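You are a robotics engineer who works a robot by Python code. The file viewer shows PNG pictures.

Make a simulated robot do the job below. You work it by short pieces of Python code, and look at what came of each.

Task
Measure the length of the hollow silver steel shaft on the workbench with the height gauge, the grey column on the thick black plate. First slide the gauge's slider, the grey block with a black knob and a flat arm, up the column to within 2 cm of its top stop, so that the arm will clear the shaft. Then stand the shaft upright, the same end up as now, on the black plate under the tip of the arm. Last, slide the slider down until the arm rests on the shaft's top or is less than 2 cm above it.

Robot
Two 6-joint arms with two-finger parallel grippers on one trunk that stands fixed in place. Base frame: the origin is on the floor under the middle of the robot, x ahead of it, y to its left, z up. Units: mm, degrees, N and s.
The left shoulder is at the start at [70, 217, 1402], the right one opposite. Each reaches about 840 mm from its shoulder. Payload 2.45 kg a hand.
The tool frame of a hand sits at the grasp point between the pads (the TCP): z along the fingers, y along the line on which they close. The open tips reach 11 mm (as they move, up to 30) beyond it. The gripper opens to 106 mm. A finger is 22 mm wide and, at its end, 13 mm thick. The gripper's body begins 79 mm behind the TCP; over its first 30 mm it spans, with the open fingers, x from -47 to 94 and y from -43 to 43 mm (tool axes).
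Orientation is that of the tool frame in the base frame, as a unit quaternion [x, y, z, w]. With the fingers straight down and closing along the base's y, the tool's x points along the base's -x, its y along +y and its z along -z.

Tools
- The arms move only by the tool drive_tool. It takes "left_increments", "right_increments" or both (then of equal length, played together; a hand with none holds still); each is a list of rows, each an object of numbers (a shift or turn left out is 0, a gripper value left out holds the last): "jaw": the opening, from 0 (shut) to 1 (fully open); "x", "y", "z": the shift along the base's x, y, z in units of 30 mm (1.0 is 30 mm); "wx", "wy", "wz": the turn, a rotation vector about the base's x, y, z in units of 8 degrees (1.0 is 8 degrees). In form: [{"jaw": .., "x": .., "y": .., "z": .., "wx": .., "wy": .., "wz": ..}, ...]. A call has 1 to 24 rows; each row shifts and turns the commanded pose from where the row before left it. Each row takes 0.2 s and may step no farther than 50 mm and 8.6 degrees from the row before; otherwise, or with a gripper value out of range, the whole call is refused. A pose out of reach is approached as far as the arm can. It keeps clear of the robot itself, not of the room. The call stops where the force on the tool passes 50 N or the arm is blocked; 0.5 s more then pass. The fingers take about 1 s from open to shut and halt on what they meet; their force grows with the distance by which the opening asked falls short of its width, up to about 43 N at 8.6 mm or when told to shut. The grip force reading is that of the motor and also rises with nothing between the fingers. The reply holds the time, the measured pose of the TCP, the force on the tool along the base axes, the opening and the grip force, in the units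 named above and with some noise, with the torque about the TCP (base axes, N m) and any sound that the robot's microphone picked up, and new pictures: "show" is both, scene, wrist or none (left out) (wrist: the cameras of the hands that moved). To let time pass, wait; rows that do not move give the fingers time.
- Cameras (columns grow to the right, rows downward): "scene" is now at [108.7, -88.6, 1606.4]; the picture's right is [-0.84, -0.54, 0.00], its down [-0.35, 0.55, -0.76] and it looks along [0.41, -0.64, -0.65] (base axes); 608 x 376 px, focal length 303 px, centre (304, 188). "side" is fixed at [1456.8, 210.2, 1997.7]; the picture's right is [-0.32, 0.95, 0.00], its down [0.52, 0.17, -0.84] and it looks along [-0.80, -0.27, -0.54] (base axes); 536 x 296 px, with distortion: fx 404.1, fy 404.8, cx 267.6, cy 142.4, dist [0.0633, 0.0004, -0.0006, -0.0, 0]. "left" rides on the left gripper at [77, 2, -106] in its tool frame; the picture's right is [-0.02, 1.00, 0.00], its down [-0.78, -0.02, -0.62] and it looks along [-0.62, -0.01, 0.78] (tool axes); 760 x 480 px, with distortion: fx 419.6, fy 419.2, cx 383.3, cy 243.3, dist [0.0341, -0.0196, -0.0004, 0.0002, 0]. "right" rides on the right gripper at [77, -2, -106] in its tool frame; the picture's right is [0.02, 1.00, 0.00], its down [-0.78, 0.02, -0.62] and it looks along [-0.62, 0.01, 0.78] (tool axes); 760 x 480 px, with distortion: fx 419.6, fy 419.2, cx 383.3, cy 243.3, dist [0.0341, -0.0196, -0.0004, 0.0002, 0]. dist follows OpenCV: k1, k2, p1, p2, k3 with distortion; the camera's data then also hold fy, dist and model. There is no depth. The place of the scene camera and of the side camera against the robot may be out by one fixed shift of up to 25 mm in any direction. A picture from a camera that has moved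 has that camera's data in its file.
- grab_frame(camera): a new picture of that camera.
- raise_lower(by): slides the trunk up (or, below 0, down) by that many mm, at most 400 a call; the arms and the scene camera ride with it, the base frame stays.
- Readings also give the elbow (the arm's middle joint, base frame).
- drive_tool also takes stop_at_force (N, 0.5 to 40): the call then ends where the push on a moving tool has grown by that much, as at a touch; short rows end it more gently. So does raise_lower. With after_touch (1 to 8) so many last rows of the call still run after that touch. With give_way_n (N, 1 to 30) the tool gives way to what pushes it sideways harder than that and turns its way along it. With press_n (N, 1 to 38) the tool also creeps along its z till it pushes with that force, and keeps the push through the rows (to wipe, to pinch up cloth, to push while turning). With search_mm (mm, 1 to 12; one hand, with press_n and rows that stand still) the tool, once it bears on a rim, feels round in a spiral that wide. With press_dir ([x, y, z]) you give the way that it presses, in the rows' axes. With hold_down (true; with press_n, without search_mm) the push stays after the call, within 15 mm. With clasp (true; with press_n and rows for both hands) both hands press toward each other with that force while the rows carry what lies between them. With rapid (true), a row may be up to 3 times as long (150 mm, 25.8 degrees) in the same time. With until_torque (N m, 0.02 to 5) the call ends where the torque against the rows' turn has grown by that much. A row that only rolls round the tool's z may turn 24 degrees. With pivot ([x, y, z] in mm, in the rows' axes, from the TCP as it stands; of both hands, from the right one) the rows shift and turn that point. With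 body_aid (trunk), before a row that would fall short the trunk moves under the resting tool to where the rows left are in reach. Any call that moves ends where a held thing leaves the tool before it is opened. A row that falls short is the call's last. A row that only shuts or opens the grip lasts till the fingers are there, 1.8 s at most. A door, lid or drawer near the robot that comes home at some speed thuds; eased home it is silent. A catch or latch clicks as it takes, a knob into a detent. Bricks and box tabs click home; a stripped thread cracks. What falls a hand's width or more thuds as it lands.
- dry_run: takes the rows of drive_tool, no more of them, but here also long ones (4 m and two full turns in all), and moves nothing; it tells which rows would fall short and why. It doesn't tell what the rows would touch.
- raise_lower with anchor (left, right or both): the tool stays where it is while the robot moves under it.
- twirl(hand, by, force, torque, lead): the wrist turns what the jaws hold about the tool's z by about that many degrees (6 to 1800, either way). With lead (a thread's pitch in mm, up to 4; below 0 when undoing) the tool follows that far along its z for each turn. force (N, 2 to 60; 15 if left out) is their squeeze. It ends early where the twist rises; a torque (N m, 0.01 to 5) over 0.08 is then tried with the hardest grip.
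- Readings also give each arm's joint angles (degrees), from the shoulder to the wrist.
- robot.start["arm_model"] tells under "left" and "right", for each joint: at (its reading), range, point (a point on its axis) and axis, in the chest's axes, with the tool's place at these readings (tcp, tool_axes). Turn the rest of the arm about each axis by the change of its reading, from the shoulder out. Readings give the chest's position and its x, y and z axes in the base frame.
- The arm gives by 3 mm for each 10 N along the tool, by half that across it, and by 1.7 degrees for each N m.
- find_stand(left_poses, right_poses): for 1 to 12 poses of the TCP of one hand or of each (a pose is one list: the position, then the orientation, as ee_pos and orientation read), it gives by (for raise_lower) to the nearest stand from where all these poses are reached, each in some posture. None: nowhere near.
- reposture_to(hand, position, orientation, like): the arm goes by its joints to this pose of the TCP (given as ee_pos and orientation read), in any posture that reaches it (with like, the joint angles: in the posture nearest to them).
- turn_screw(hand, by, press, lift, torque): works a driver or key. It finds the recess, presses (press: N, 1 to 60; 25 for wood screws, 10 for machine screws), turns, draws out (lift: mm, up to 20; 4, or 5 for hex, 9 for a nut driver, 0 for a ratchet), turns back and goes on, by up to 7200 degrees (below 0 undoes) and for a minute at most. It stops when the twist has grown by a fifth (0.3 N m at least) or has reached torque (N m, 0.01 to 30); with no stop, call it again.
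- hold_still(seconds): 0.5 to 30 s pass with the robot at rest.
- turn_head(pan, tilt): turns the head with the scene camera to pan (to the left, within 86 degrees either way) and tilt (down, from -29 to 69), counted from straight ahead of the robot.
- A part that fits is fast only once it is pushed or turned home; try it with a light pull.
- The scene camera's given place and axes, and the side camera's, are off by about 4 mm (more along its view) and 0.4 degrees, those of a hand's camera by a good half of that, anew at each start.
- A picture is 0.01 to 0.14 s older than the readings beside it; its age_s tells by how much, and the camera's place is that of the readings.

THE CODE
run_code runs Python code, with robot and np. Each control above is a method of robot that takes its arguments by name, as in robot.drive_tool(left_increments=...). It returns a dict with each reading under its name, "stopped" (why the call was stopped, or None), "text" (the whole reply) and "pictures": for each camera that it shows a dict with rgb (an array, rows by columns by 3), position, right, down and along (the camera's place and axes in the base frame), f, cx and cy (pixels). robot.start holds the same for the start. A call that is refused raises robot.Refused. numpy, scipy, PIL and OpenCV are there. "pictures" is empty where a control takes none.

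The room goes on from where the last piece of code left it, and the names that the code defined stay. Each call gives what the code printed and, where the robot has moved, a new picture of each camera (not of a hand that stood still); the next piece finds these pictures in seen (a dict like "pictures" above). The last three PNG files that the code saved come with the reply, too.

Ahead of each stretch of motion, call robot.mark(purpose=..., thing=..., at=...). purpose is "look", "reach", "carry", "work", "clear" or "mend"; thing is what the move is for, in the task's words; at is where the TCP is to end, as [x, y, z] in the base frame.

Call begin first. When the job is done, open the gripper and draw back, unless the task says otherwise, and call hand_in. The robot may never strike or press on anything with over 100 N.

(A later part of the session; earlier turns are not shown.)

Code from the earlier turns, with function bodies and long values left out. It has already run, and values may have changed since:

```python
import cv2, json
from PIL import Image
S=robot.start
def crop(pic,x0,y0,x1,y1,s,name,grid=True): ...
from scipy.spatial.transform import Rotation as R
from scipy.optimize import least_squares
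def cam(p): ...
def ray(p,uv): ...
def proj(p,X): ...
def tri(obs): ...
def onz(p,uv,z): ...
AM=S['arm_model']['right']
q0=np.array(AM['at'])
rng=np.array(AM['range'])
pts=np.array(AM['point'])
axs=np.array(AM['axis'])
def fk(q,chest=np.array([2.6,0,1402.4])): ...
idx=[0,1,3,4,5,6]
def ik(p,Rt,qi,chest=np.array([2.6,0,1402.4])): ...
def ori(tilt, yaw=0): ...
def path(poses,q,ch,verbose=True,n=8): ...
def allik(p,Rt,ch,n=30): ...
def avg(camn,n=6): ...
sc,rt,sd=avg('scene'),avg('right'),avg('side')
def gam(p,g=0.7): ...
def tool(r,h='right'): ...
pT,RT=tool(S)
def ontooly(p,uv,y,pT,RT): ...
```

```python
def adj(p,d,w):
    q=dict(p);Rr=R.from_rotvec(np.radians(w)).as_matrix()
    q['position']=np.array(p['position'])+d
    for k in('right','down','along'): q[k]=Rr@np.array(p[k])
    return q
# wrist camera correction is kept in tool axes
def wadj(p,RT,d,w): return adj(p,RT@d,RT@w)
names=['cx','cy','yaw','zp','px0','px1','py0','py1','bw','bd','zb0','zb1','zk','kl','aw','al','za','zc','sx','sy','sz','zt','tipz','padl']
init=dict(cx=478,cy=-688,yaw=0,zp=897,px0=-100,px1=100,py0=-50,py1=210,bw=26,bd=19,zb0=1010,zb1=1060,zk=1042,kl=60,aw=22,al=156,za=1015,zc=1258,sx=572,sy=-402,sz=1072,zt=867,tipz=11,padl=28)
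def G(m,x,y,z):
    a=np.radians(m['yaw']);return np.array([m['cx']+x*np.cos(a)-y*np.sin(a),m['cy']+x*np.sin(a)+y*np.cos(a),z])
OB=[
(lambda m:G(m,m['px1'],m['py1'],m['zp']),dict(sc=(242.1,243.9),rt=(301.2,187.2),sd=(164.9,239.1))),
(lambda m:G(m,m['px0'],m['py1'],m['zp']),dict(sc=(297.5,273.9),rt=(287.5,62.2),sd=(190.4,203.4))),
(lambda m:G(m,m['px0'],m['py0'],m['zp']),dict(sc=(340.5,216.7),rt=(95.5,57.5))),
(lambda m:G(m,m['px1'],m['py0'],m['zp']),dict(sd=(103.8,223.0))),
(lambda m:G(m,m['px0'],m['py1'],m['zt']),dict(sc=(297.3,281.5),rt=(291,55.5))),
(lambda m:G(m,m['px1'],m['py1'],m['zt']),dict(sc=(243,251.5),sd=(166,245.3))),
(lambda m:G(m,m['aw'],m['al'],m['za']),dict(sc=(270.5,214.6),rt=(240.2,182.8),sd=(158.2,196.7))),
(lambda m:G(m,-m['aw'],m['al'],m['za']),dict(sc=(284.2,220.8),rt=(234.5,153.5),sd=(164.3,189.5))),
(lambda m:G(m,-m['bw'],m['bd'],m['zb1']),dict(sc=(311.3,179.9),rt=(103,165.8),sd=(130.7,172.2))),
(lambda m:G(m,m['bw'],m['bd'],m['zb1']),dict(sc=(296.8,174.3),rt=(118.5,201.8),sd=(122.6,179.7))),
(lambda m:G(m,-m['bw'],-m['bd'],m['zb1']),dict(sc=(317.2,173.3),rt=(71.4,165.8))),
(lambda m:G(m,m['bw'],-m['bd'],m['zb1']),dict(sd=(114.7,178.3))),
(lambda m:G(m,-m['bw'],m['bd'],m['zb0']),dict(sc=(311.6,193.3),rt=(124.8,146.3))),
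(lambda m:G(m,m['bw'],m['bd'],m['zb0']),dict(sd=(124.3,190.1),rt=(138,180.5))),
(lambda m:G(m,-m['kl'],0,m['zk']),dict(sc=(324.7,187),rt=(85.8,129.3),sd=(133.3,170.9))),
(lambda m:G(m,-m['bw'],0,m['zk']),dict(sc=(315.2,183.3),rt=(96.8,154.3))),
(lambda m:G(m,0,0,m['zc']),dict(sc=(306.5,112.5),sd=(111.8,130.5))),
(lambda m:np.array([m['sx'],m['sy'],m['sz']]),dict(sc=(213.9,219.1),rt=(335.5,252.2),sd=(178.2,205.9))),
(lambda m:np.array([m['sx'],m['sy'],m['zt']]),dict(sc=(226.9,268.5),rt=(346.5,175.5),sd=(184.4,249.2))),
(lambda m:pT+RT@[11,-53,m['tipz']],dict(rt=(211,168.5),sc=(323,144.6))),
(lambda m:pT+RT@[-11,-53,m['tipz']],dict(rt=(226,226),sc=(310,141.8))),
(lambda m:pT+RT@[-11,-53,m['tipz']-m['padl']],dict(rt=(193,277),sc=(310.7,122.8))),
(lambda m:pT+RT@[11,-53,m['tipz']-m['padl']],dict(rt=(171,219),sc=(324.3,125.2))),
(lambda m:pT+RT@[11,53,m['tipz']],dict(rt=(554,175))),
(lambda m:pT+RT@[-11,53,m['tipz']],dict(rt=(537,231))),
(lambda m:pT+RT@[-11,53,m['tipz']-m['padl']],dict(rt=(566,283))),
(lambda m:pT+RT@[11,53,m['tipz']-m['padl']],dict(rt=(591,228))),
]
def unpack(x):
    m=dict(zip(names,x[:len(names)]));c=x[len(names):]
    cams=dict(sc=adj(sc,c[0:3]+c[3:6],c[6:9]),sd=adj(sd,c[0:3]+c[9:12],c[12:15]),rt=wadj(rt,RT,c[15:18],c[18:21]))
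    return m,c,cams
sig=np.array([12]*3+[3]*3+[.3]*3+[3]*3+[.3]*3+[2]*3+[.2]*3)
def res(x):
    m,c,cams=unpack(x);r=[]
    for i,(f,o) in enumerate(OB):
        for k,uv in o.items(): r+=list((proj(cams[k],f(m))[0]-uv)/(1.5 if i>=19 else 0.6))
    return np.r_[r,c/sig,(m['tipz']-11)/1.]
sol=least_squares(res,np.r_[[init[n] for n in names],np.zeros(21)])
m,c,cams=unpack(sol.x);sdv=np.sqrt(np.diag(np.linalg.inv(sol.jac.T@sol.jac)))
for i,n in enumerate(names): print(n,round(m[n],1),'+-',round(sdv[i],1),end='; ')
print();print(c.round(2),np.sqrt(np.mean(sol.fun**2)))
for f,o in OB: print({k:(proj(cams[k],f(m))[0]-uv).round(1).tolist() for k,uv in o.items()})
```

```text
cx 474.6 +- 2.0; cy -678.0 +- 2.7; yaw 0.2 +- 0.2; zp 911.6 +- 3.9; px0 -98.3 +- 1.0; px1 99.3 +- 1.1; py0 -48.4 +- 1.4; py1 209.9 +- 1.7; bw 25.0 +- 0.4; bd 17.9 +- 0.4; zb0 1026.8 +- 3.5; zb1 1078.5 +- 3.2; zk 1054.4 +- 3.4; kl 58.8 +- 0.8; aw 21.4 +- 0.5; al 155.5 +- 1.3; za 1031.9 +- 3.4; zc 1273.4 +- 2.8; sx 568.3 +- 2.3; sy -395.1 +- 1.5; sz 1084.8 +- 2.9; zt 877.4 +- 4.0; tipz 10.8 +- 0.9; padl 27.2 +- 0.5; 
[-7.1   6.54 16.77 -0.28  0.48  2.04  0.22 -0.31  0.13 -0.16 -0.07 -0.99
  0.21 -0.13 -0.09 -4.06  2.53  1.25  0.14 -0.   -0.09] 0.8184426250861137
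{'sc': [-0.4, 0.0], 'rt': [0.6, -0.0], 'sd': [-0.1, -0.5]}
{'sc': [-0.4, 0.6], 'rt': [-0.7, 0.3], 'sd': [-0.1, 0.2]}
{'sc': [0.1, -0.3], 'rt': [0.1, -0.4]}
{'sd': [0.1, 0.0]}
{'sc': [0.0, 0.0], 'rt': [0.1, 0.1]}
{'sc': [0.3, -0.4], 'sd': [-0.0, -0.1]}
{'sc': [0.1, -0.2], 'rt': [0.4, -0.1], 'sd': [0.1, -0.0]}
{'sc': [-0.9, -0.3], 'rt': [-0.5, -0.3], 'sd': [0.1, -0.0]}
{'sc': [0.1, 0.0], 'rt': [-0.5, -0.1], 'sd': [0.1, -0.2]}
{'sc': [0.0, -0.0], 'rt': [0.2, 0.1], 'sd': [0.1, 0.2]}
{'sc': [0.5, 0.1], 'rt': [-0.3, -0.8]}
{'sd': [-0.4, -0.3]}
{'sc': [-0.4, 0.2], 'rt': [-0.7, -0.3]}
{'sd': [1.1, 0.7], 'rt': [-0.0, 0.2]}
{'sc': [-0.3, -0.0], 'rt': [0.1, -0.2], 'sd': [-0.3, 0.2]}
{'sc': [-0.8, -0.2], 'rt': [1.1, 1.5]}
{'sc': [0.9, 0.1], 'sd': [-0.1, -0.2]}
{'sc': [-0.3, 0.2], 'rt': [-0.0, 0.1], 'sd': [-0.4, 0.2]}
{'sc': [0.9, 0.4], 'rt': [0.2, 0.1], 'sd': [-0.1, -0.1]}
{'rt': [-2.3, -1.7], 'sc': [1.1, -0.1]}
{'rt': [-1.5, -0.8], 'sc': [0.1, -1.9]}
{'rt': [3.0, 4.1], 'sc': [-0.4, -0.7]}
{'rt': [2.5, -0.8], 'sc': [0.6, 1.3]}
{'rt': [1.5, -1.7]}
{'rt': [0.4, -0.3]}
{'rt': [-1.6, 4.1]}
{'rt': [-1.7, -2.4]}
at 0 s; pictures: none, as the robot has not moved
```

```python
def oriK(al,psi=0):
    return (R.from_euler('x',-al,degrees=True)*R.from_euler('y',-psi,degrees=True)*R.from_quat([0,1,0,0])).as_matrix()
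print(oriK(55,5).round(2))
for dz in (0,):
  ch=np.array([2.6,0,1402.4+dz])
  for al,psi in ((55,0),(55,5),(50,5),(50,10)):
    print('dz',dz,al,psi)
    Rk=oriK(al,psi);z=Rk[:,2]
    K0=np.array([429,-678,1054.])-10*z;K1=K0+[0,0,195];K2=K0+[0,0,88]
    seq=[(K0-80*z,Rk),(K0,Rk),(K2,Rk),(K1,Rk),(K1-60*z,Rk)]
    seq=[(p.round(0),r) for p,r in seq]
    o=path(seq,q0.copy(),ch)
qk=o[-1][0]
for tilt,y1,y2 in ((30,-30,-45),(30,-45,-45),(30,-45,-60),(30,-60,-60)):
    print(tilt,y1,y2)
    Ra,Rb=ori(tilt,y1),ori(tilt,y2)
    A=np.array([568,-395,1005.])-8*Ra[:,2];B=np.array([475,-540,1039.])-8*Rb[:,2]
    seq=[(A-90*Ra[:,2],Ra),(A,Ra),(A+[0,0,50],Ra),(B,Rb),(B-70*Rb[:,2],Rb),(K1-60*z,Rk)]
    path([(p.round(0),r) for p,r in seq],qk.copy(),ch)
```

```text
[[-1.    0.    0.09]
 [-0.07  0.57 -0.82]
 [-0.05 -0.82 -0.57]]
dz 0 55 0
[ 429. -604. 1106.] [   2.   49.    0.   98.   -6. -100.   -3.] 0.0 22.0 [ 106. -440. 1208.]
[ 429. -670. 1060.] [  3.  49.   0.  83.  -6. -85.  -2.] 0.0 0.0 [ 110. -442. 1211.]
[ 429. -670. 1148.] [  2.  62.   0.  93.   7. -94.  -2.] 0.0 0.0 [ 106. -480. 1266.]
[ 429. -670. 1255.] [   7.   76.    0.   98.   21. -101.   -3.] 0.0 0.0 [ 108. -505. 1336.]
[ 429. -621. 1289.] [  15.   69.    0.  105.   14. -113.   -9.] 0.0 0.0 [ 127. -495. 1310.]
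dz 0 55 5
[ 421. -605. 1105.] [ -7.  58.   0. 104.   2. -95.   6.] 0.0 29.4 [  81. -468. 1241.]
[ 428. -670. 1060.] [ -3.  54.   0.  87.  -1. -81.   3.] 0.0 0.0 [  90. -457. 1227.]
[ 428. -670. 1148.] [ -8.  73.   0.  97.  17. -87.   8.] 0.0 0.0 [  88. -501. 1312.]
[ 428. -670. 1255.] [ -4.  90.   0.  99.  34. -92.   9.] 8.8 8.8 [ 100. -514. 1401.]
[ 423. -621. 1289.] [   2.   90.    0.  108.   36. -102.    9.] 7.8 9.3 [ 100. -514. 1404.]
dz 0 50 5
[ 421. -609. 1112.] [ -8.  65.   0. 104.  14. -93.  10.] 0.0 32.1 [  82. -487. 1276.]
[ 428. -670. 1060.] [ -3.  57.   0.  87.   7. -80.   2.] 0.0 0.0 [  90. -467. 1241.]
[ 428. -670. 1148.] [-10.  78.   0.  96.  27. -84.  10.] 0.0 0.0 [  90. -508. 1339.]
[ 428. -670. 1255.] [ -2.  90.   0.  97.  40. -92.   6.] 9.7 9.7 [ 100. -514. 1402.]
[ 423. -625. 1294.] [   5.   90.    0.  105.   41. -102.    6.] 9.1 10.3 [ 100. -514. 1406.]
dz 0 50 10
[ 413. -610. 1111.] [-27.  90.   0. 108.  30. -79.  32.] 2.8 40.5 [  97. -514. 1390.]
[ 427. -670. 1060.] [-11.  64.   0.  91.  12. -74.   9.] 0.0 0.8 [  75. -484. 1269.]
[ 427. -670. 1148.] [-20.  90.   0.  97.  34. -75.  21.] 9.2 9.2 [  98. -514. 1393.]
[ 427. -670. 1255.] [ -2.  90.   0.  97.  39. -89.   6.] 23.1 23.1 [ 100. -514. 1402.]
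[ 417. -625. 1293.] [   5.   90.    0.  106.   41. -101.    6.] 25.9 26.0 [ 100. -514. 1405.]
30 -30 -45
[ 494. -353. 1054.] [-18.  16.   0. 121. -25. -56.  47.] 0.0 6.8 [  13. -297. 1121.]
[ 562. -392. 1009.] [ -5.  18.   0. 100. -23. -47.  48.] 0.0 0.0 [  76. -307. 1118.]
[ 562. -392. 1059.] [ -4.  21.   0. 108. -17. -55.  45.] 0.0 0.0 [  80. -324. 1124.]
[ 470. -535. 1043.] [-23.  56.   0. 108. -11. -58.  86.] 0.0 0.0 [  31. -463. 1239.]
[ 427. -492. 1078.] [-44.  90.   0. 124.  -4. -72. 121.] 1.5 1.5 [  91. -514. 1382.]
[ 417. -625. 1293.] [   5.   90.    0.  106.   41. -101.    6.] 25.9 40.4 [ 100. -514. 1405.]
30 -45 -45
[ 508. -335. 1054.] [ -8.  -4.   0. 114. -47. -62.  49.] 0.0 0.0 [  57. -194. 1105.]
[ 563. -390. 1009.] [  1.   8.   0.  95. -40. -57.  58.] 0.0 0.0 [ 107. -257. 1109.]
[ 563. -390. 1059.] [  2.   9.   0. 103. -35. -64.  52.] 0.0 0.0 [ 112. -264. 1111.]
[ 470. -535. 1043.] [-23.  56.   0. 108. -11. -58.  86.] 0.0 0.0 [  31. -463. 1239.]
[ 427. -492. 1078.] [-44.  90.   0. 124.  -4. -72. 121.] 1.5 1.5 [  91. -514. 1382.]
[ 417. -625. 1293.] [   5.   90.    0.  106.   41. -101.    6.] 25.9 40.4 [ 100. -514. 1405.]
30 -45 -60
[ 508. -335. 1054.] [ -8.  -4.   0. 114. -47. -62.  49.] 0.0 0.0 [  57. -194. 1105.]
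[ 563. -390. 1009.] [  1.   8.   0.  95. -40. -57.  58.] 0.0 0.0 [ 107. -257. 1109.]
[ 563. -390. 1059.] [  2.   9.   0. 103. -35. -64.  52.] 0.0 0.0 [ 112. -264. 1111.]
[ 472. -534. 1043.] [-11.  39.   0. 105. -20. -72.  79.] 0.0 0.0 [  57. -404. 1171.]
[ 441. -482. 1078.] [-16.  38.   0. 119. -22. -83.  77.] 0.0 0.0 [  34. -399. 1169.]
[ 417. -625. 1293.] [   5.   90.    0.  106.   41. -101.    6.] 25.9 27.8 [ 100. -514. 1405.]
30 -60 -60
[ 526. -322. 1054.] [  2. -13.   0. 102. -64. -70.  60.] 0.0 0.0 [ 112. -151. 1114.]
[ 565. -389. 1009.] [  9.   2.   0.  87. -53. -68.  69.] 0.0 0.0 [ 147. -225. 1114.]
[ 565. -389. 1059.] [ 10.   2.   0.  94. -50. -73.  61.] 0.0 0.0 [ 152. -226. 1115.]
[ 472. -534. 1043.] [-11.  39.   0. 105. -20. -72.  79.] 0.0 0.0 [  57. -404. 1171.]
[ 441. -482. 1078.] [-16.  38.   0. 119. -22. -83.  77.] 0.0 0.0 [  34. -399. 1169.]
[ 417. -625. 1293.] [   5.   90.    0.  106.   41. -101.    6.] 25.9 27.8 [ 100. -514. 1405.]
at 0 s; pictures: none, as the robot has not moved
```

```python
from scipy.spatial.transform import Slerp
from math import comb
last=S
def bez(P,s):
    n=len(P)-1;return sum(comb(n,i)*s**i*(1-s)**(n-i)*np.array(P[i],float) for i in range(n+1))
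def prof(n,ramp=0.3):
    t=(np.arange(n)+.5)/n;v=np.minimum(1,np.minimum(t,1-t)/ramp+0.12);return np.cumsum(v)/v.sum()
def mkrows(ctrl,R1,n,jaw=None,rs=(0,1),start=None,js=(0,1)):
    p0,R0=start or tool(last);P=[p0]+list(ctrl)
    u=np.linspace(0,1,400);C=np.array([bez(P,s) for s in u]);L=np.r_[0,np.cumsum(np.linalg.norm(np.diff(C,axis=0),axis=1))]
    rv=R.from_matrix(R1@R0.T).as_rotvec() if R1 is not None else np.zeros(3)
    rows=[];poses=[];pp=p0;fp=0;j0=min(1,last['right_width']/106)
    for s in prof(n):
        p=bez(P,np.interp(s*L[-1],L,u));f=np.clip((s-rs[0])/(rs[1]-rs[0]),0,1)
        d=(p-pp)/30;w=np.degrees(rv*(f-fp))/8
        row=dict(x=d[0],y=d[1],z=d[2],wx=w[0],wy=w[1],wz=w[2])
        if jaw is not None: row['jaw']=j0+(jaw-j0)*np.clip((s-js[0])/(js[1]-js[0]),0,1)
        rows.append({k:float(v) for k,v in row.items()});poses.append((p,R.from_rotvec(rv*f).as_matrix()@R0));pp=p;fp=f
    return rows,poses
def sim(poses):
    q=np.array(last['right_joint angles']);ch=np.array(last['chest position'])
    for p,Rt in poses:
        q,e=ik(p,Rt,q,ch);J=fk(q,ch)[2];print(p.round(0),q.round(0),round(e,1),'elb',J[3].round(0),'wr',J[5].round(0))
def rep(r):
    global last;last=r
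    print('stopped:',r['stopped'],'| pos',r['right_ee_pos'],'q',r['right_orientation'],'F',r['right_force'],'T',r['right_torque'],'w',r['right_width'],'g',r['right_gripper_force'],'J',r['right_joint angles'],'chest',r['chest position'])
    extra=[l for l in r['text'].split('\n') if not l.startswith(('left_','right_','chest','head','trunk','time'))]
    if extra: print(extra)
Rk=oriK(55,0);zk=Rk[:,2]
K0=np.array([429,-678,1054.])-10*zk
pre=K0-90*zk
rows,poses=mkrows([[440,-400,1380],[429,-520,1190],pre],Rk,16,jaw=0.55,rs=(0.0,0.9))
sim(poses)
print(robot.dry_run(right_increments=rows)['text'])
```

```text
[ 286. -339. 1413.] [  36.  116.    0.  126.  130. -106.   33.] 0.0 elb [  18. -484. 1525.] wr [ 285. -335. 1630.]
[ 300. -346. 1409.] [  31.  122.    0.  125.  130. -101.   29.] 0.0 elb [  14. -469. 1554.] wr [ 299. -333. 1626.]
[ 320. -356. 1401.] [ 25. 128.   0. 123. 128. -95.  25.] 0.0 elb [  20. -451. 1582.] wr [ 319. -331. 1617.]
[ 344. -371. 1387.] [ 18. 133.   0. 121. 125. -90.  23.] 0.0 elb [  37. -436. 1603.] wr [ 343. -330. 1600.]
[ 367. -391. 1367.] [ 11. 135.   0. 120. 120. -85.  23.] 0.0 elb [  60. -428. 1614.] wr [ 367. -332. 1576.]
[ 386. -411. 1343.] [  4. 135.   0. 119. 113. -82.  25.] 0.0 elb [  84. -427. 1615.] wr [ 386. -335. 1546.]
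[ 401. -433. 1316.] [ -2. 134.   0. 118. 105. -80.  28.] 0.0 elb [ 106. -431. 1608.] wr [ 401. -339. 1512.]
[ 412. -455. 1288.] [ -8. 132.   0. 118.  97. -79.  32.] 0.0 elb [ 126. -436. 1598.] wr [ 411. -344. 1475.]
[ 419. -477. 1260.] [-14. 131.   0. 117.  89. -78.  36.] 0.0 elb [ 146. -441. 1585.] wr [ 419. -351. 1436.]
[ 424. -499. 1230.] [-21. 130.   0. 116.  81. -77.  40.] 0.0 elb [ 166. -444. 1571.] wr [ 424. -358. 1395.]
[ 427. -522. 1201.] [-29. 130.   0. 113.  74. -76.  45.] 0.0 elb [ 188. -444. 1557.] wr [ 427. -367. 1353.]
[ 429. -544. 1172.] [-37. 131.   0. 110.  68. -74.  50.] 0.0 elb [ 212. -440. 1542.] wr [ 429. -377. 1310.]
[ 429. -564. 1147.] [-45. 133.   0. 107.  64. -73.  55.] 0.0 elb [ 234. -434. 1527.] wr [ 429. -387. 1273.]
[ 429. -580. 1129.] [-48. 132.   0. 104.  62. -70.  56.] 0.0 elb [ 240. -436. 1514.] wr [ 429. -402. 1254.]
[ 429. -590. 1117.] [-51. 132.   0. 101.  61. -69.  56.] 0.0 elb [ 243. -438. 1506.] wr [ 429. -413. 1242.]
[ 429. -596. 1111.] [-52. 132.   0. 100.  61. -68.  56.] 0.0 elb [ 245. -438. 1501.] wr [ 429. -418. 1236.]
every row is in reach
at 0 s; pictures: scene, side
```

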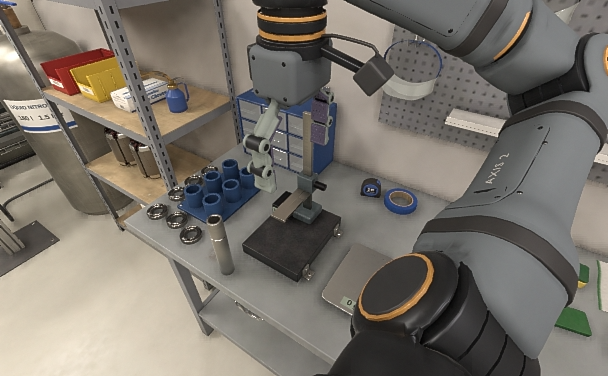

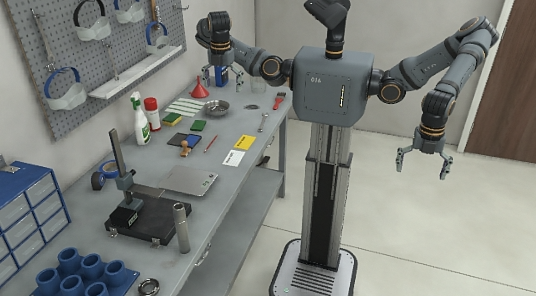

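```python
ch=np.array([2.6,0,1402.4])
qp=np.array([-52,132,0,100,61,-68,56.])
for dz in (0,-60,-120):
  ch=np.array([2.6,0,1402.4+dz]);print('dz',dz)
  q,_=ik(pre,Rk,qp,ch)
  K1=K0+[0,0,195]
  o=path([(p.round(0),Rk) for p in (pre,K0,K0+[0,0,60],K0+[0,0,120],K1,K1-55*zk)],q,ch)
  qk=o[-1][0]
  for tilt,y1,y2 in ((30,-60,-70),(30,-90,-90),(38,-75,-80)):
    print(' ',tilt,y1,y2)
    Ra,Rb=ori(tilt,y1),ori(tilt,y2)
    A=np.array([568,-395,1015.])-8*Ra[:,2];B=np.array([475,-540,1049.])-8*Rb[:,2]
    seq=[(A-70*Ra[:,2],Ra),(A,Ra),(A+[0,0,50],Ra),(B,Rb),(B-60*Rb[:,2],Rb)]
    path([(p.round(0),r) for p,r in seq],qk.copy(),ch)
```

```text
dz 0
[ 429. -596. 1111.] [-52. 132.   0. 100.  61. -68.  56.] 0.0 0.0 [ 245. -438. 1501.]
[ 429. -670. 1060.] [-66. 131.   0.  83.  60. -55.  55.] 0.0 0.0 [ 260. -442. 1456.]
[ 429. -670. 1120.] [-50. 122.   0.  90.  56. -64.  45.] 0.0 0.0 [ 210. -469. 1482.]
[ 429. -670. 1180.] [-34. 113.   0.  95.  52. -74.  33.] 0.0 0.0 [ 159. -491. 1483.]
[ 429. -670. 1255.] [-15. 104.   0.  98.  47. -87.  18.] 0.0 0.0 [ 117. -505. 1464.]
[ 429. -625. 1286.] [-12. 110.   0. 105.  54. -92.  22.] 0.0 0.0 [ 120. -496. 1495.]
  30 -60 -70
[ 534. -336. 1054.] [-55. 147.   0. 121.  21. -55. 172.] 108.4 108.4 [ 291. -378. 1523.]
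[ 565. -389. 1019.] [-63. 147.   0. 109.  20. -50. 172.] 99.4 107.0 [ 305. -378. 1492.]
[ 565. -389. 1069.] [-56. 147.   0. 113.  25. -52. 167.] 87.5 97.7 [ 293. -378. 1520.]
[ 473. -533. 1053.] [-66. 146.   0. 103.  45. -62. 163.] 6.1 76.6 [ 307. -383. 1477.]
[ 455. -485. 1083.] [-59. 147.   0. 115.  45. -68. 166.] 11.9 11.9 [ 299. -378. 1507.]
  30 -90 -90
[ 568. -327. 1054.] [-49. 147.   0. 115.  48. -42. 172.] 177.3 177.3 [ 278. -378. 1544.]
[ 568. -388. 1019.] [-58. 147.   0. 106.  49. -42. 171.] 152.8 174.1 [ 297. -378. 1512.]
[ 568. -388. 1069.] [-51. 147.   0. 109.  55. -45. 164.] 143.1 151.5 [ 282. -378. 1538.]
[ 475. -533. 1053.] [-65. 147.   0.  97.  64. -59. 160.] 35.8 129.5 [ 308. -378. 1483.]
[ 475. -481. 1083.] [-55. 147.   0. 108.  63. -61. 162.] 54.4 54.4 [ 292. -378. 1521.]
  38 -75 -80
[ 552. -336. 1063.] [-49. 147.   0. 117.  41. -42. 169.] 127.6 127.6 [ 278. -378. 1545.]
[ 566. -389. 1020.] [-59. 147.   0. 106.  39. -39. 169.] 114.1 125.7 [ 298. -378. 1508.]
[ 566. -389. 1070.] [-51. 147.   0. 110.  47. -42. 162.] 104.0 112.7 [ 283. -378. 1536.]
[ 474. -534. 1054.] [-64. 147.   0.  98.  62. -54. 156.] 5.5 91.5 [ 307. -378. 1487.]
[ 466. -487. 1091.] [-54. 147.   0. 110.  62. -59. 157.] 17.0 17.0 [ 289. -378. 1527.]
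dz -60
[ 429. -596. 1111.] [-38. 124.   0. 105.  59. -77.  46.] 0.0 0.0 [ 196. -463. 1456.]
[ 429. -670. 1060.] [-50. 122.   0.  90.  56. -64.  45.] 0.0 0.0 [ 210. -469. 1422.]
[ 429. -670. 1120.] [-34. 113.   0.  95.  52. -74.  33.] 0.0 0.0 [ 159. -491. 1423.]
[ 429. -670. 1180.] [-18. 105.   0.  97.  48. -85.  20.] 0.0 0.0 [ 122. -504. 1407.]
[ 429. -670. 1255.] [ -6. 105.   0.  97.  50. -91.  10.] 0.0 0.0 [ 108. -504. 1416.]
[ 429. -625. 1286.] [ -6. 114.   0. 103.  59. -94.  16.] 0.0 0.0 [ 112. -488. 1461.]
  30 -60 -70
[ 534. -336. 1054.] [-45. 147.   0. 126.  28. -57. 165.] 97.2 97.2 [ 269. -378. 1497.]
[ 565. -389. 1019.] [-54. 147.   0. 114.  27. -52. 166.] 85.4 95.5 [ 290. -378. 1466.]
[ 565. -389. 1069.] [-46. 147.   0. 117.  33. -54. 159.] 76.5 84.2 [ 271. -378. 1494.]
[ 473. -533. 1053.] [-55. 141.   0. 109.  46. -67. 155.] 0.0 65.2 [ 275. -405. 1452.]
[ 455. -485. 1083.] [-49. 147.   0. 119.  51. -71. 158.] 0.0 0.0 [ 276. -380. 1486.]
  30 -90 -90
[ 568. -327. 1054.] [-41. 147.   0. 118.  55. -45. 164.] 168.6 168.6 [ 255. -378. 1513.]
[ 568. -388. 1019.] [-49. 147.   0. 110.  56. -46. 163.] 141.4 165.0 [ 279. -378. 1483.]
[ 568. -388. 1069.] [-43. 147.   0. 113.  61. -49. 157.] 134.3 140.4 [ 261. -378. 1507.]
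[ 475. -533. 1053.] [-56. 147.   0. 101.  69. -64. 154.] 21.9 120.2 [ 294. -378. 1457.]
[ 475. -481. 1083.] [-47. 147.   0. 111.  68. -66. 155.] 43.5 43.5 [ 272. -378. 1493.]
  38 -75 -80
[ 552. -336. 1063.] [-40. 147.   0. 121.  50. -44. 160.] 118.9 118.9 [ 252. -378. 1516.]
[ 566. -389. 1020.] [-50. 147.   0. 111.  48. -42. 160.] 102.3 116.6 [ 280. -378. 1482.]
[ 566. -389. 1070.] [-42. 147.   0. 113.  55. -45. 153.] 95.1 101.3 [ 260. -378. 1508.]
[ 474. -534. 1054.] [-53. 144.   0. 103.  65. -60. 148.] 0.0 82.2 [ 279. -392. 1465.]
[ 466. -487. 1091.] [-44. 147.   0. 113.  68. -63. 149.] 6.9 6.9 [ 265. -378. 1502.]
dz -120
[ 429. -596. 1111.] [-25. 118.   0. 108.  58. -85.  36.] 0.0 0.0 [ 155. -480. 1397.]
[ 429. -670. 1060.] [-34. 113.   0.  95.  52. -74.  33.] 0.0 0.0 [ 159. -491. 1363.]
[ 429. -670. 1120.] [-18. 105.   0.  97.  48. -85.  20.] 0.0 0.0 [ 122. -504. 1347.]
[ 429. -670. 1180.] [ -7. 104.   0.  98.  48. -91.  12.] 0.0 0.0 [ 109. -506. 1349.]
[ 429. -670. 1255.] [ -3. 113.   0.  95.  58. -91.   7.] 0.0 0.0 [ 106. -491. 1396.]
[ 429. -625. 1286.] [ -3. 122.   0. 100.  67. -92.  11.] 0.0 0.0 [ 107. -469. 1439.]
  30 -60 -70
[ 534. -336. 1054.] [-35. 147.   0. 130.  35. -57. 158.] 89.4 89.4 [ 238. -378. 1470.]
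[ 565. -389. 1019.] [-45. 147.   0. 118.  34. -54. 158.] 75.0 87.3 [ 267. -378. 1440.]
[ 565. -389. 1069.] [-37. 147.   0. 121.  40. -54. 151.] 68.9 74.1 [ 243. -378. 1465.]
[ 473. -533. 1053.] [-41. 133.   0. 114.  46. -72. 143.] 0.0 57.3 [ 225. -434. 1417.]
[ 455. -485. 1083.] [-35. 140.   0. 124.  53. -75. 147.] 0.0 0.0 [ 227. -407. 1453.]
  30 -90 -90
[ 568. -327. 1054.] [-32. 147.   0. 121.  62. -48. 156.] 163.0 163.0 [ 228. -378. 1479.]
[ 568. -388. 1019.] [-41. 147.   0. 113.  62. -50. 156.] 133.2 159.1 [ 257. -378. 1452.]
[ 568. -388. 1069.] [-34. 147.   0. 115.  66. -53. 150.] 128.7 132.5 [ 235. -378. 1473.]
[ 475. -533. 1053.] [-48. 147.   0. 103.  73. -69. 147.] 11.4 114.2 [ 274. -378. 1430.]
[ 475. -481. 1083.] [-38. 147.   0. 114.  73. -70. 148.] 36.1 36.1 [ 246. -378. 1463.]
  38 -75 -80
[ 552. -336. 1063.] [-30. 147.   0. 123.  58. -46. 150.] 113.6 113.6 [ 222. -378. 1483.]
[ 566. -389. 1020.] [-41. 147.   0. 114.  56. -45. 151.] 94.0 110.9 [ 256. -378. 1453.]
[ 566. -389. 1070.] [-33. 147.   0. 116.  63. -47. 144.] 89.7 93.3 [ 232. -378. 1475.]
[ 474. -534. 1054.] [-41. 139.   0. 108.  66. -66. 139.] 0.0 76.4 [ 239. -411. 1434.]
[ 466. -487. 1091.] [-34. 147.   0. 115.  74. -67. 141.] 0.6 0.6 [ 236. -378. 1472.]
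at 0 s; pictures: none, as the robot has not moved
```

```python
ch=np.array([2.6,0,1402.4])
for back in (90,130):
    pre=K0-back*zk
    qd,e=ik(pre,Rk,np.array([2,49,0,98,-6,-100,-3.]),ch);print(pre.round(0),qd.round(1),e)
    for s in np.linspace(0,1,11):
        p,Rt,J=fk(q0+(qd-q0)*s,ch)
        tips=[p+Rt@[0,y,11] for y in(-70,70)]
        print(round(s,1),p.round(0),'z',Rt[:,2].round(2),'tips',tips[0].round(0),tips[1].round(0),'elb',J[3].round(0),'wr',J[5].round(0))
```

```text
[ 429. -596. 1111.] [   2.1   48.2    0.   100.    -7.  -101.1   -3. ] 1.21450238803997e-11
0.0 [ 276. -337. 1416.] z [ 0. -0. -1.] tips [ 276. -407. 1406.] [ 275. -267. 1405.] elb [  28. -497. 1498.] wr [ 274. -336. 1634.]
0.1 [ 323. -366. 1400.] z [ 0.1  -0.06 -0.99] tips [ 324. -436. 1394.] [ 323. -296. 1385.] elb [  53. -506. 1476.] wr [ 302. -353. 1616.]
0.2 [ 366. -395. 1381.] z [ 0.17 -0.12 -0.98] tips [ 368. -466. 1379.] [ 367. -327. 1361.] elb [  75. -512. 1451.] wr [ 328. -369. 1593.]
0.3 [ 404. -426. 1357.] z [ 0.23 -0.19 -0.95] tips [ 405. -497. 1360.] [ 407. -359. 1333.] elb [  93. -514. 1422.] wr [ 354. -384. 1564.]
0.4 [ 434. -457. 1329.] z [ 0.26 -0.27 -0.93] tips [ 434. -527. 1338.] [ 441. -393. 1300.] elb [ 108. -513. 1392.] wr [ 377. -398. 1530.]
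0.5 [ 457. -488. 1297.] z [ 0.27 -0.36 -0.89] tips [ 454. -557. 1312.] [ 465. -426. 1262.] elb [ 119. -508. 1360.] wr [ 398. -409. 1490.]
0.6 [ 470. -517. 1261.] z [ 0.25 -0.46 -0.85] tips [ 465. -584. 1283.] [ 480. -460. 1220.] elb [ 125. -500. 1328.] wr [ 415. -418. 1446.]
0.7 [ 473. -544. 1223.] z [ 0.21 -0.56 -0.8 ] tips [ 467. -608. 1252.] [ 484. -492. 1176.] elb [ 127. -489. 1295.] wr [ 427. -423. 1397.]
0.8 [ 467. -567. 1184.] z [ 0.15 -0.65 -0.74] tips [ 461. -627. 1221.] [ 476. -521. 1131.] elb [ 125. -475. 1263.] wr [ 434. -426. 1346.]
0.9 [ 451. -585. 1147.] z [ 0.08 -0.74 -0.67] tips [ 447. -640. 1191.] [ 457. -546. 1088.] elb [ 118. -458. 1233.] wr [ 435. -424. 1291.]
1.0 [ 429. -596. 1111.] z [-0.   -0.82 -0.57] tips [ 429. -645. 1162.] [ 429. -565. 1048.] elb [ 107. -438. 1206.] wr [ 429. -418. 1236.]
[ 429. -563. 1134.] [   3.9   45.1    0.   105.7  -10.5 -107.7   -6.1] 8.8153166462002e-12
0.0 [ 276. -337. 1416.] z [ 0. -0. -1.] tips [ 276. -407. 1406.] [ 275. -267. 1405.] elb [  28. -497. 1498.] wr [ 274. -336. 1634.]
0.1 [ 320. -366. 1399.] z [ 0.09 -0.07 -0.99] tips [ 323. -436. 1393.] [ 320. -297. 1383.] elb [  54. -506. 1475.] wr [ 300. -350. 1615.]
0.2 [ 362. -394. 1379.] z [ 0.17 -0.14 -0.98] tips [ 366. -465. 1379.] [ 362. -326. 1358.] elb [  76. -512. 1448.] wr [ 326. -364. 1591.]
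0.3 [ 398. -422. 1356.] z [ 0.22 -0.22 -0.95] tips [ 402. -493. 1361.] [ 400. -356. 1330.] elb [  96. -514. 1418.] wr [ 350. -375. 1562.]
0.4 [ 428. -450. 1330.] z [ 0.26 -0.3  -0.92] tips [ 431. -520. 1341.] [ 431. -386. 1298.] elb [ 111. -512. 1387.] wr [ 373. -385. 1529.]
0.5 [ 450. -477. 1300.] z [ 0.27 -0.38 -0.88] tips [ 451. -545. 1318.] [ 455. -416. 1263.] elb [ 123. -507. 1354.] wr [ 392. -393. 1492.]
0.6 [ 464. -502. 1268.] z [ 0.25 -0.48 -0.84] tips [ 463. -568. 1292.] [ 470. -446. 1225.] elb [ 130. -497. 1320.] wr [ 409. -398. 1450.]
0.7 [ 468. -524. 1233.] z [ 0.22 -0.57 -0.79] tips [ 465. -588. 1265.] [ 475. -473. 1185.] elb [ 132. -485. 1286.] wr [ 421. -400. 1405.]
0.8 [ 463. -542. 1199.] z [ 0.16 -0.66 -0.73] tips [ 460. -602. 1237.] [ 470. -497. 1145.] elb [ 130. -469. 1254.] wr [ 429. -399. 1358.]
0.9 [ 450. -556. 1165.] z [ 0.08 -0.75 -0.66] tips [ 447. -611. 1210.] [ 454. -517. 1106.] elb [ 124. -449. 1223.] wr [ 431. -394. 1309.]
1.0 [ 429. -563. 1134.] z [-0.   -0.82 -0.57] tips [ 429. -612. 1185.] [ 429. -532. 1071.] elb [ 114. -427. 1195.] wr [ 429. -386. 1259.]
at 0 s; pictures: none, as the robot has not moved
```

```python
pre=K0-125*zk
qd,e=ik(pre,Rk,np.array([2,49,0,98,-6,-100,-3.]),ch)
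robot.mark(purpose="reach",thing="gauge's slider (black knob)",at=K0.round(0).tolist())
r=robot.reposture_to(hand='right',position=pre.round(1).tolist(),orientation=R.from_matrix(Rk).as_quat().tolist(),like=qd.round(1).tolist())
rep(r)
```

```text
stopped: None | pos [429.9, -566.1, 1131.4] q [0.001, 0.888, -0.46, -0.001] F [0.6, -0.3, 0.3] T [-0.02, -0.05, -0.04] w 105.9 g 0.1 J [3.2, 46.4, 0.0, 105.7, -8.7, -107.4, -4.8] chest [2.9, 0.9, 1402.3]
at 4 s; pictures: scene, right, side
```

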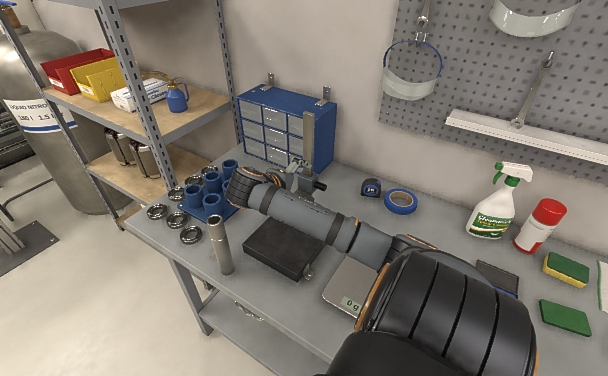

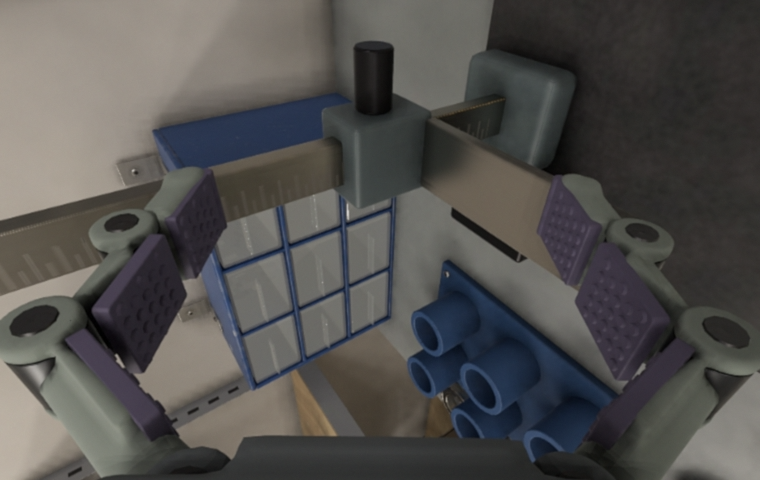

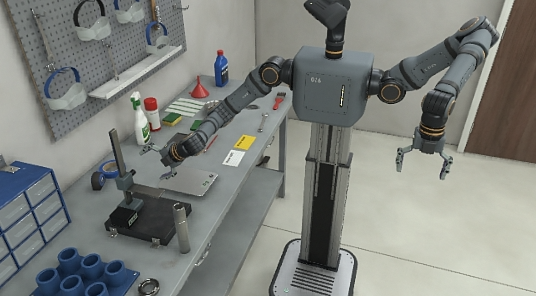

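```python
r1=avg('right',4);pT1,RT1=tool(last);sc1=avg('scene',4)
def overlay(p,pts3,box,s,name,g=0.7):
    x0,y0,x1,y1=box
    crop(gam(p,g),x0,y0,x1,y1,s,name)
    im=np.array(Image.open(name))
    for X in pts3:
        u,v=proj(p,X)[0];cv2.circle(im,(int((u-x0+.5)*s),int((v-y0+.5)*s)),3,(255,0,0),-1)
    Image.fromarray(im).save(name)
overlay(wadj(r1,RT1,c[15:18],c[18:21]),[f(m) for f,o in OB[:19]],(300,30,480,220),6,'a.png')
overlay(adj(sc1,c[0:3]+c[3:6],c[6:9]),[f(m) for f,o in OB[:19]],(270,100,350,230),8,'b.png')
```

```text
at 4 s; pictures: a.png, b.png
```

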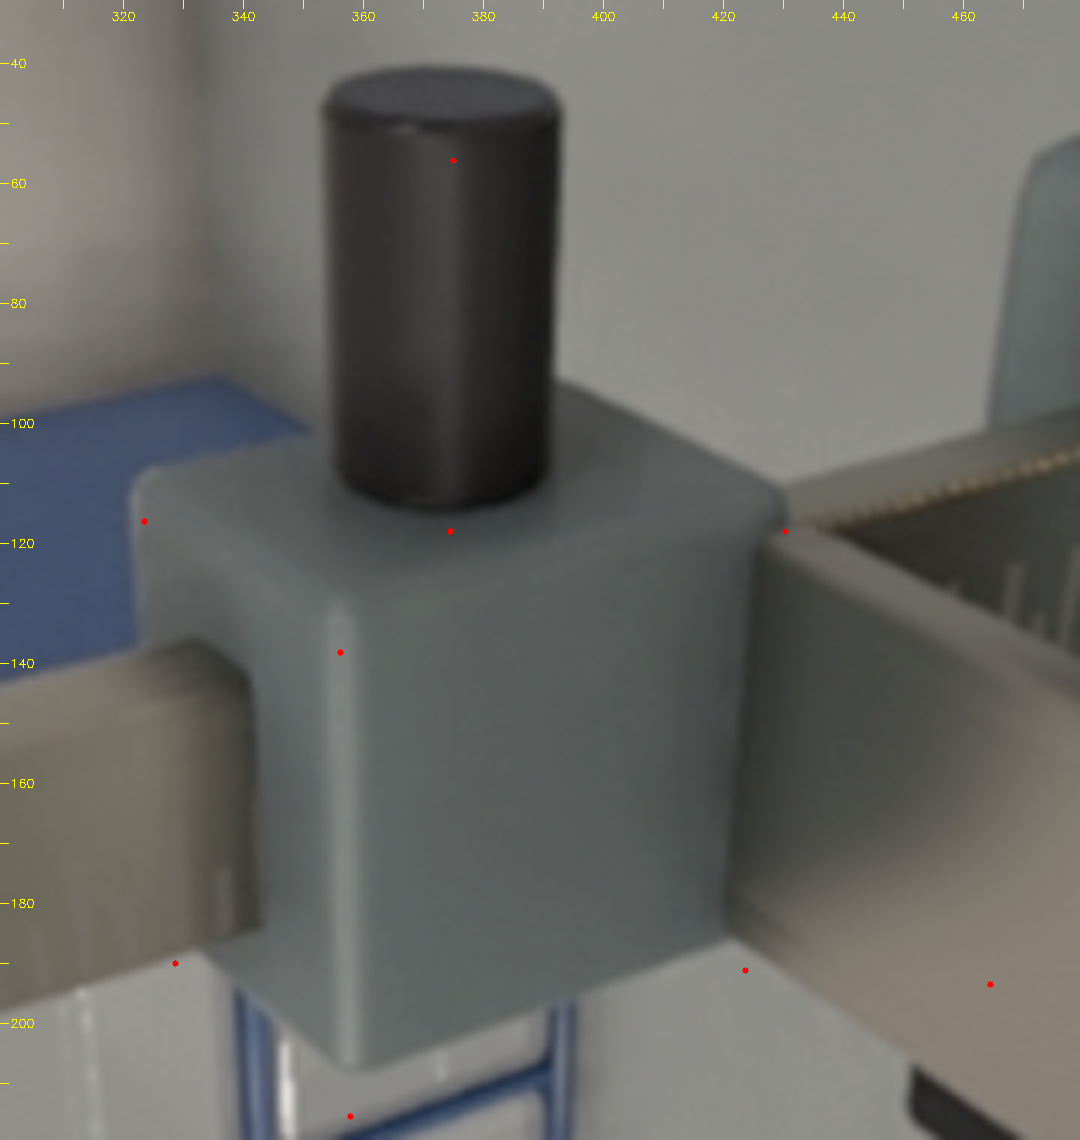

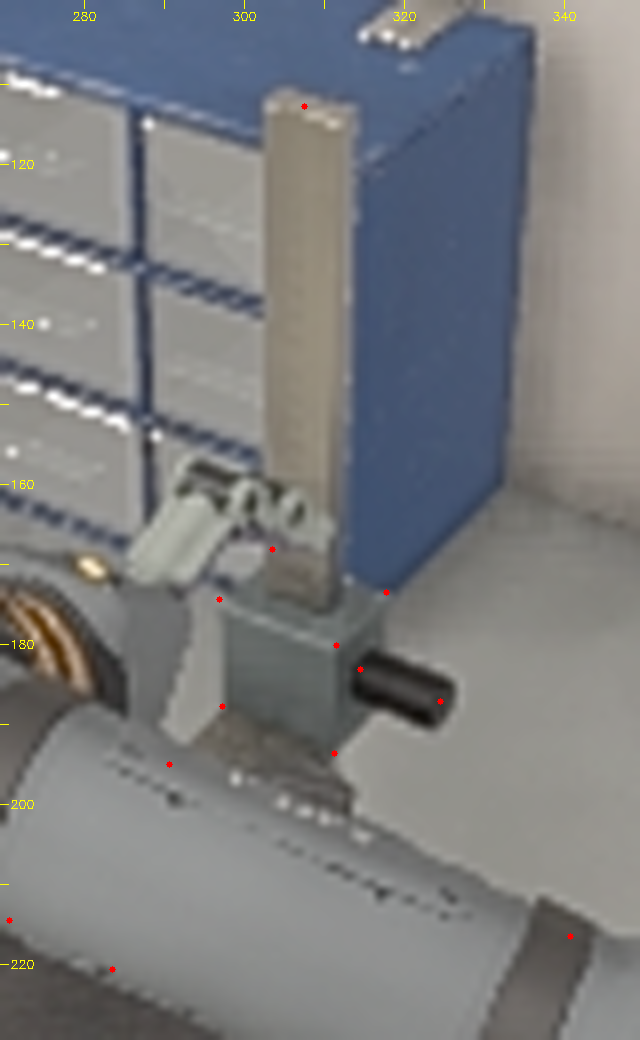

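```python
WV={'r1':(r1,RT1)}
OB[14][1]['r1']=(373.3,45.7);OB[15][1]['r1']=(373.2,108.2);OB[8][1]['r1']=(356.5,130.0);OB[9][1]['r1']=(358.3,207.8);OB[10][1]['r1']=(322,109.2);OB[12][1]['r1']=(430.8,111.5)
OB[16][1]['sc']=(307.7,112.6)
def unpack(x):
    m=dict(zip(names,x[:len(names)]));c=x[len(names):]
    cams=dict(sc=adj(sc,c[0:3]+c[3:6],c[6:9]),sd=adj(sd,c[0:3]+c[9:12],c[12:15]),rt=wadj(rt,RT,c[15:18],c[18:21]))
    for k,(p,Rt) in WV.items(): cams[k]=wadj(p,Rt,c[15:18],c[18:21])
    return m,c,cams
def res(x):
    m,c,cams=unpack(x);r=[]
    for i,(f,o) in enumerate(OB):
        for k,uv in o.items(): r+=list((proj(cams[k],f(m))[0]-uv)/(2.5 if 19<=i<27 else (1.2 if k in WV else 0.6)))
    return np.r_[r,c/sig,(m['tipz']-11)/1.]
def fit():
    global sol,m,c,cams
    sol=least_squares(res,sol.x)
    m,c,cams=unpack(sol.x);sdv=np.sqrt(np.diag(np.linalg.inv(sol.jac.T@sol.jac)))
    for i,n in enumerate(names): print(n,round(m[n],1),'+-',round(sdv[i],1),end='; ')
    print();print(c.round(2),np.sqrt(np.mean(sol.fun**2)))
    for i,(f,o) in enumerate(OB):
        if any(k in WV for k in o): print(i,{k:(proj(cams[k],f(m))[0]-uv).round(1).tolist() for k,uv in o.items()})
fit()
```

```text
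cx 469.5 +- 1.2; cy -679.5 +- 1.9; yaw -0.1 +- 0.2; zp 910.8 +- 2.1; px0 -98.5 +- 0.8; px1 98.8 +- 1.1; py0 -49.1 +- 1.4; py1 209.7 +- 1.1; bw 24.8 +- 0.3; bd 18.1 +- 0.3; zb0 1026.6 +- 1.5; zb1 1078.2 +- 1.1; zk 1054.4 +- 1.3; kl 59.1 +- 0.6; aw 21.3 +- 0.5; al 155.8 +- 0.9; za 1031.8 +- 1.7; zc 1273.2 +- 1.8; sx 564.7 +- 1.8; sy -397.0 +- 1.3; sz 1084.7 +- 1.8; zt 876.3 +- 2.3; tipz 10.6 +- 0.8; padl 27.6 +- 0.8; 
[-6.12  7.18 16.98  0.44  1.21  2.21  0.13 -0.02 -0.19 -0.82 -0.76 -1.15
  0.09 -0.11 -0.23 -4.49  3.11  0.21  0.15  0.33  0.33] 0.7513389481934581
8 {'sc': [0.2, 0.1], 'rt': [-0.4, -0.3], 'sd': [0.2, -0.1], 'r1': [-0.7, 0.0]}
9 {'sc': [0.2, 0.0], 'rt': [0.2, -0.2], 'sd': [0.3, 0.2], 'r1': [-0.4, 0.7]}
10 {'sc': [0.7, 0.2], 'rt': [-0.6, -1.0], 'r1': [0.6, -0.4]}
12 {'sc': [-0.4, 0.2], 'rt': [-0.5, -0.2], 'r1': [-0.5, -1.1]}
14 {'sc': [-0.0, 0.0], 'rt': [-0.2, -0.6], 'sd': [-0.2, 0.1], 'r1': [0.4, 1.0]}
15 {'sc': [-0.6, -0.3], 'rt': [0.9, 1.5], 'r1': [0.5, 2.2]}
at 4 s; pictures: none, as the robot has not moved
```

```python
KN=np.array([425,-679.5,1054.4]);K0=KN-11*zk
robot.mark(purpose="reach",thing="gauge's slider (black knob)",at=K0.round(0).tolist())
rows,poses=mkrows([K0-70*zk,K0],Rk,9,jaw=0.42,js=(0,0.55))
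r=robot.drive_tool(right_increments=rows,show='none');rep(r)
```

```text
stopped: None | pos [424.2, -672.6, 1061.2] q [-0.001, 0.887, -0.462, 0.0] F [-0.5, -0.8, -0.3] T [-0.03, 0.0, -0.01] w 45.1 g 0.0 J [0.8, 51.3, 0.0, 85.0, -3.7, -85.3, -0.4] chest [2.9, 0.5, 1402.3]
["right joints allow a turn about the tool's z of: [170.0, -170.0]"]
at 6 s; pictures: scene, right, side
```

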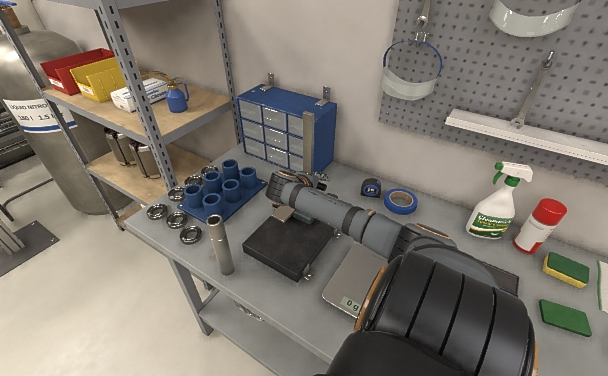

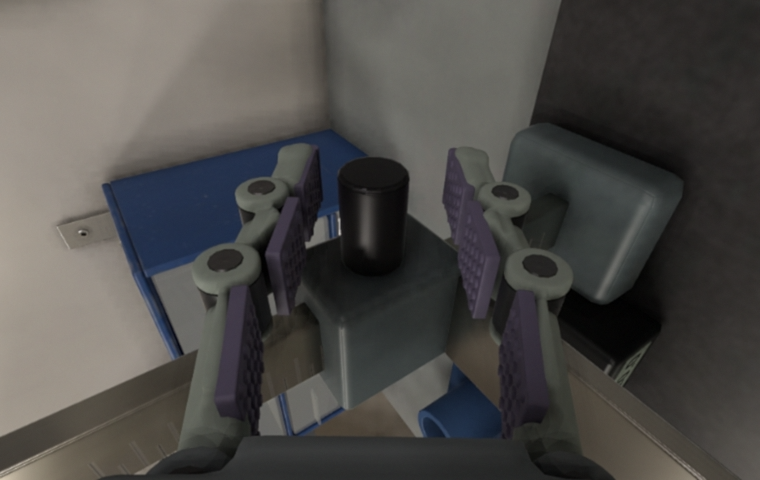

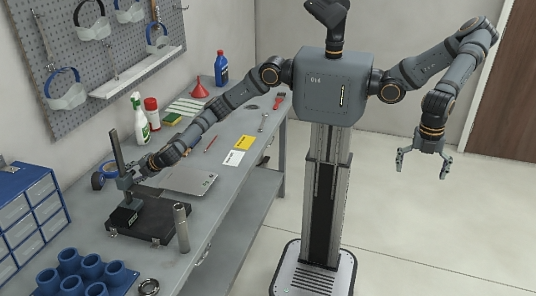

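```python
r2=avg('right',4);pT2,RT2=tool(last)
overlay(wadj(r2,RT2,c[15:18],c[18:21]),[f(m) for f,o in OB[:19]]+[pT2+RT2@[x,y,z] for x in(-11,11) for y in(-22.5,22.5) for z in (26,-2)],(250,130,530,420),4,'a.png')
```

```text
at 6 s; pictures: a.png
```

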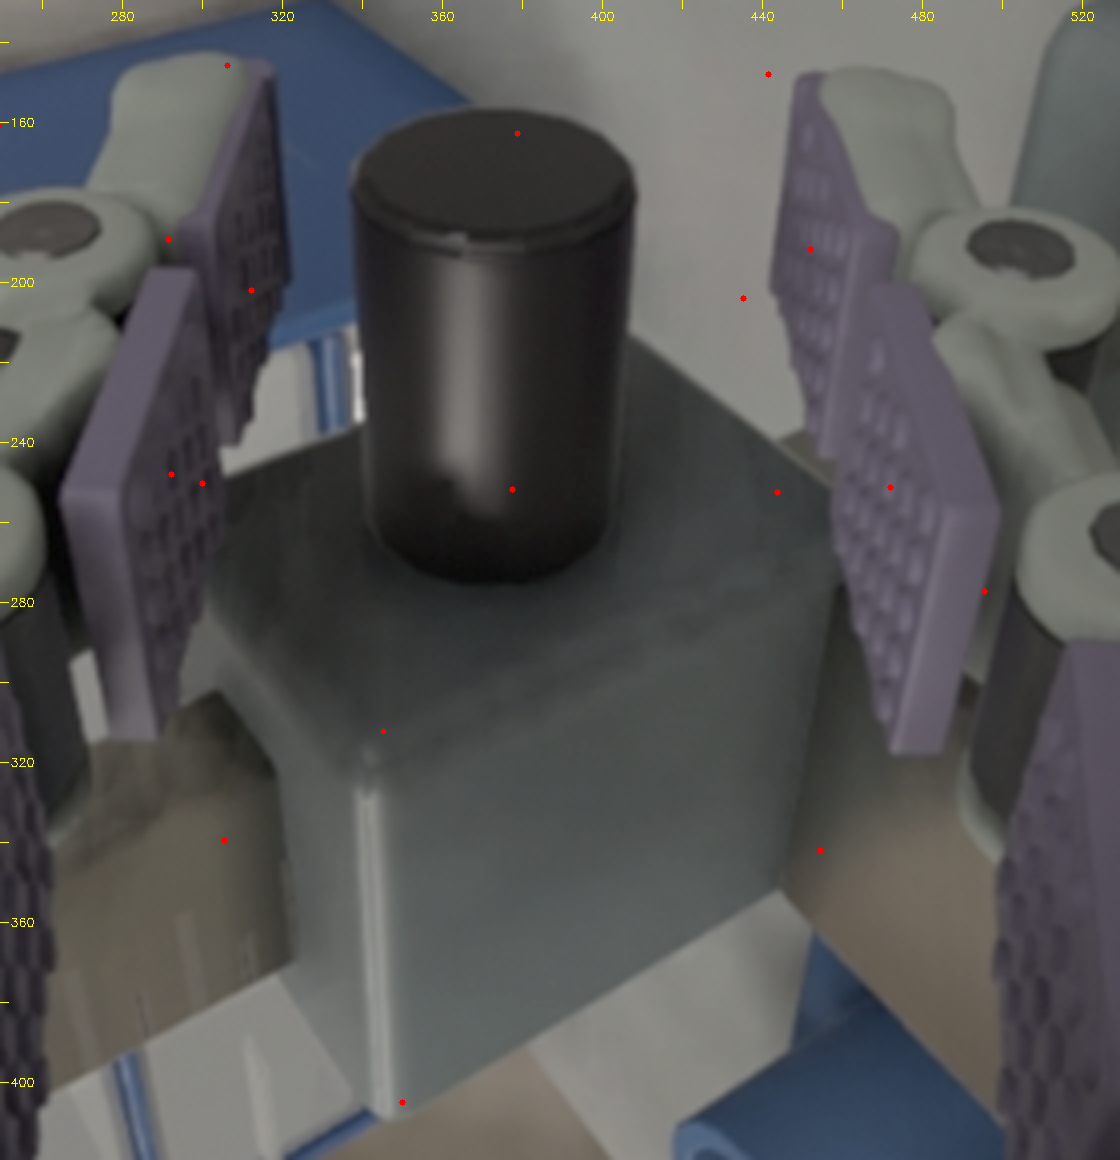

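```python
def look(camn='right',n=4):
    global last
    rs=[robot.grab_frame(camera=camn) for i in range(n)];ps=[r['pictures'][camn] for r in rs]
    p=dict(ps[-1]);p['rgb']=np.mean([q['rgb'] for q in ps],0).round().astype(np.uint8)
    for k in ('position','right','down','along'): p[k]=np.mean([q[k] for q in ps],0)
    return p,rs
r2,rs=look()
print(rs[-1]['text'])
for p,(pt,Rt) in ((rt,(pT,RT)),(r1,(pT1,RT1)),(r2,(pT2,RT2))):
    print((Rt.T@(p['position']-pt)).round(1),(Rt.T@p['right']).round(3),(Rt.T@p['down']).round(3),(Rt.T@p['along']).round(3))
```

```text
taken
[  77.9   -3.3 -105.3] [0.018 1.    0.   ] [-0.782  0.014 -0.623] [-0.623  0.011  0.782]
[  80.1   -1.2 -104.4] [ 0.021  1.    -0.002] [-0.783  0.015 -0.622] [-0.622  0.015  0.783]
[  76.5   -0.7 -104.1] [0.022 1.    0.001] [-0.784  0.018 -0.621] [-0.621  0.014  0.784]
at 6 s; pictures: none, as the robot has not moved
```

```python
r=robot.hold_still(seconds=0.5);rep(r)
r2,rs=look(n=6)
print([np.round(x['pictures']['right']['position'],1).tolist() for x in rs])
pT2,RT2=tool(last)
print((RT2.T@(r2['position']-pT2)).round(1))
WV['r2']=(r2,RT2)
overlay(wadj(r2,RT2,c[15:18],c[18:21]),[f(m) for f,o in OB[:19]]+[pT2+RT2@[x,y,z] for x in(-11,11) for y in(-22.5,22.5) for z in (26,-2)],(250,130,530,420),4,'a.png')
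```

```text
stopped: None | pos [424.2, -672.4, 1061.3] q [-0.002, 0.887, -0.462, 0.0] F [1.4, 0.2, -0.7] T [-0.02, 0.0, 0.01] w 45.1 g 0.0 J [0.7, 51.4, 0.0, 85.1, -3.7, -85.3, -0.4] chest [2.9, 0.5, 1402.3]
[[347.5, -587.7, 1121.6], [347.5, -587.7, 1121.6], [347.5, -587.7, 1121.6], [347.5, -587.7, 1121.6], [347.5, -587.7, 1121.6], [347.5, -587.7, 1121.6]]
[  76.5   -0.6 -104.1]
at 7 s; pictures: scene, side, a.png
```

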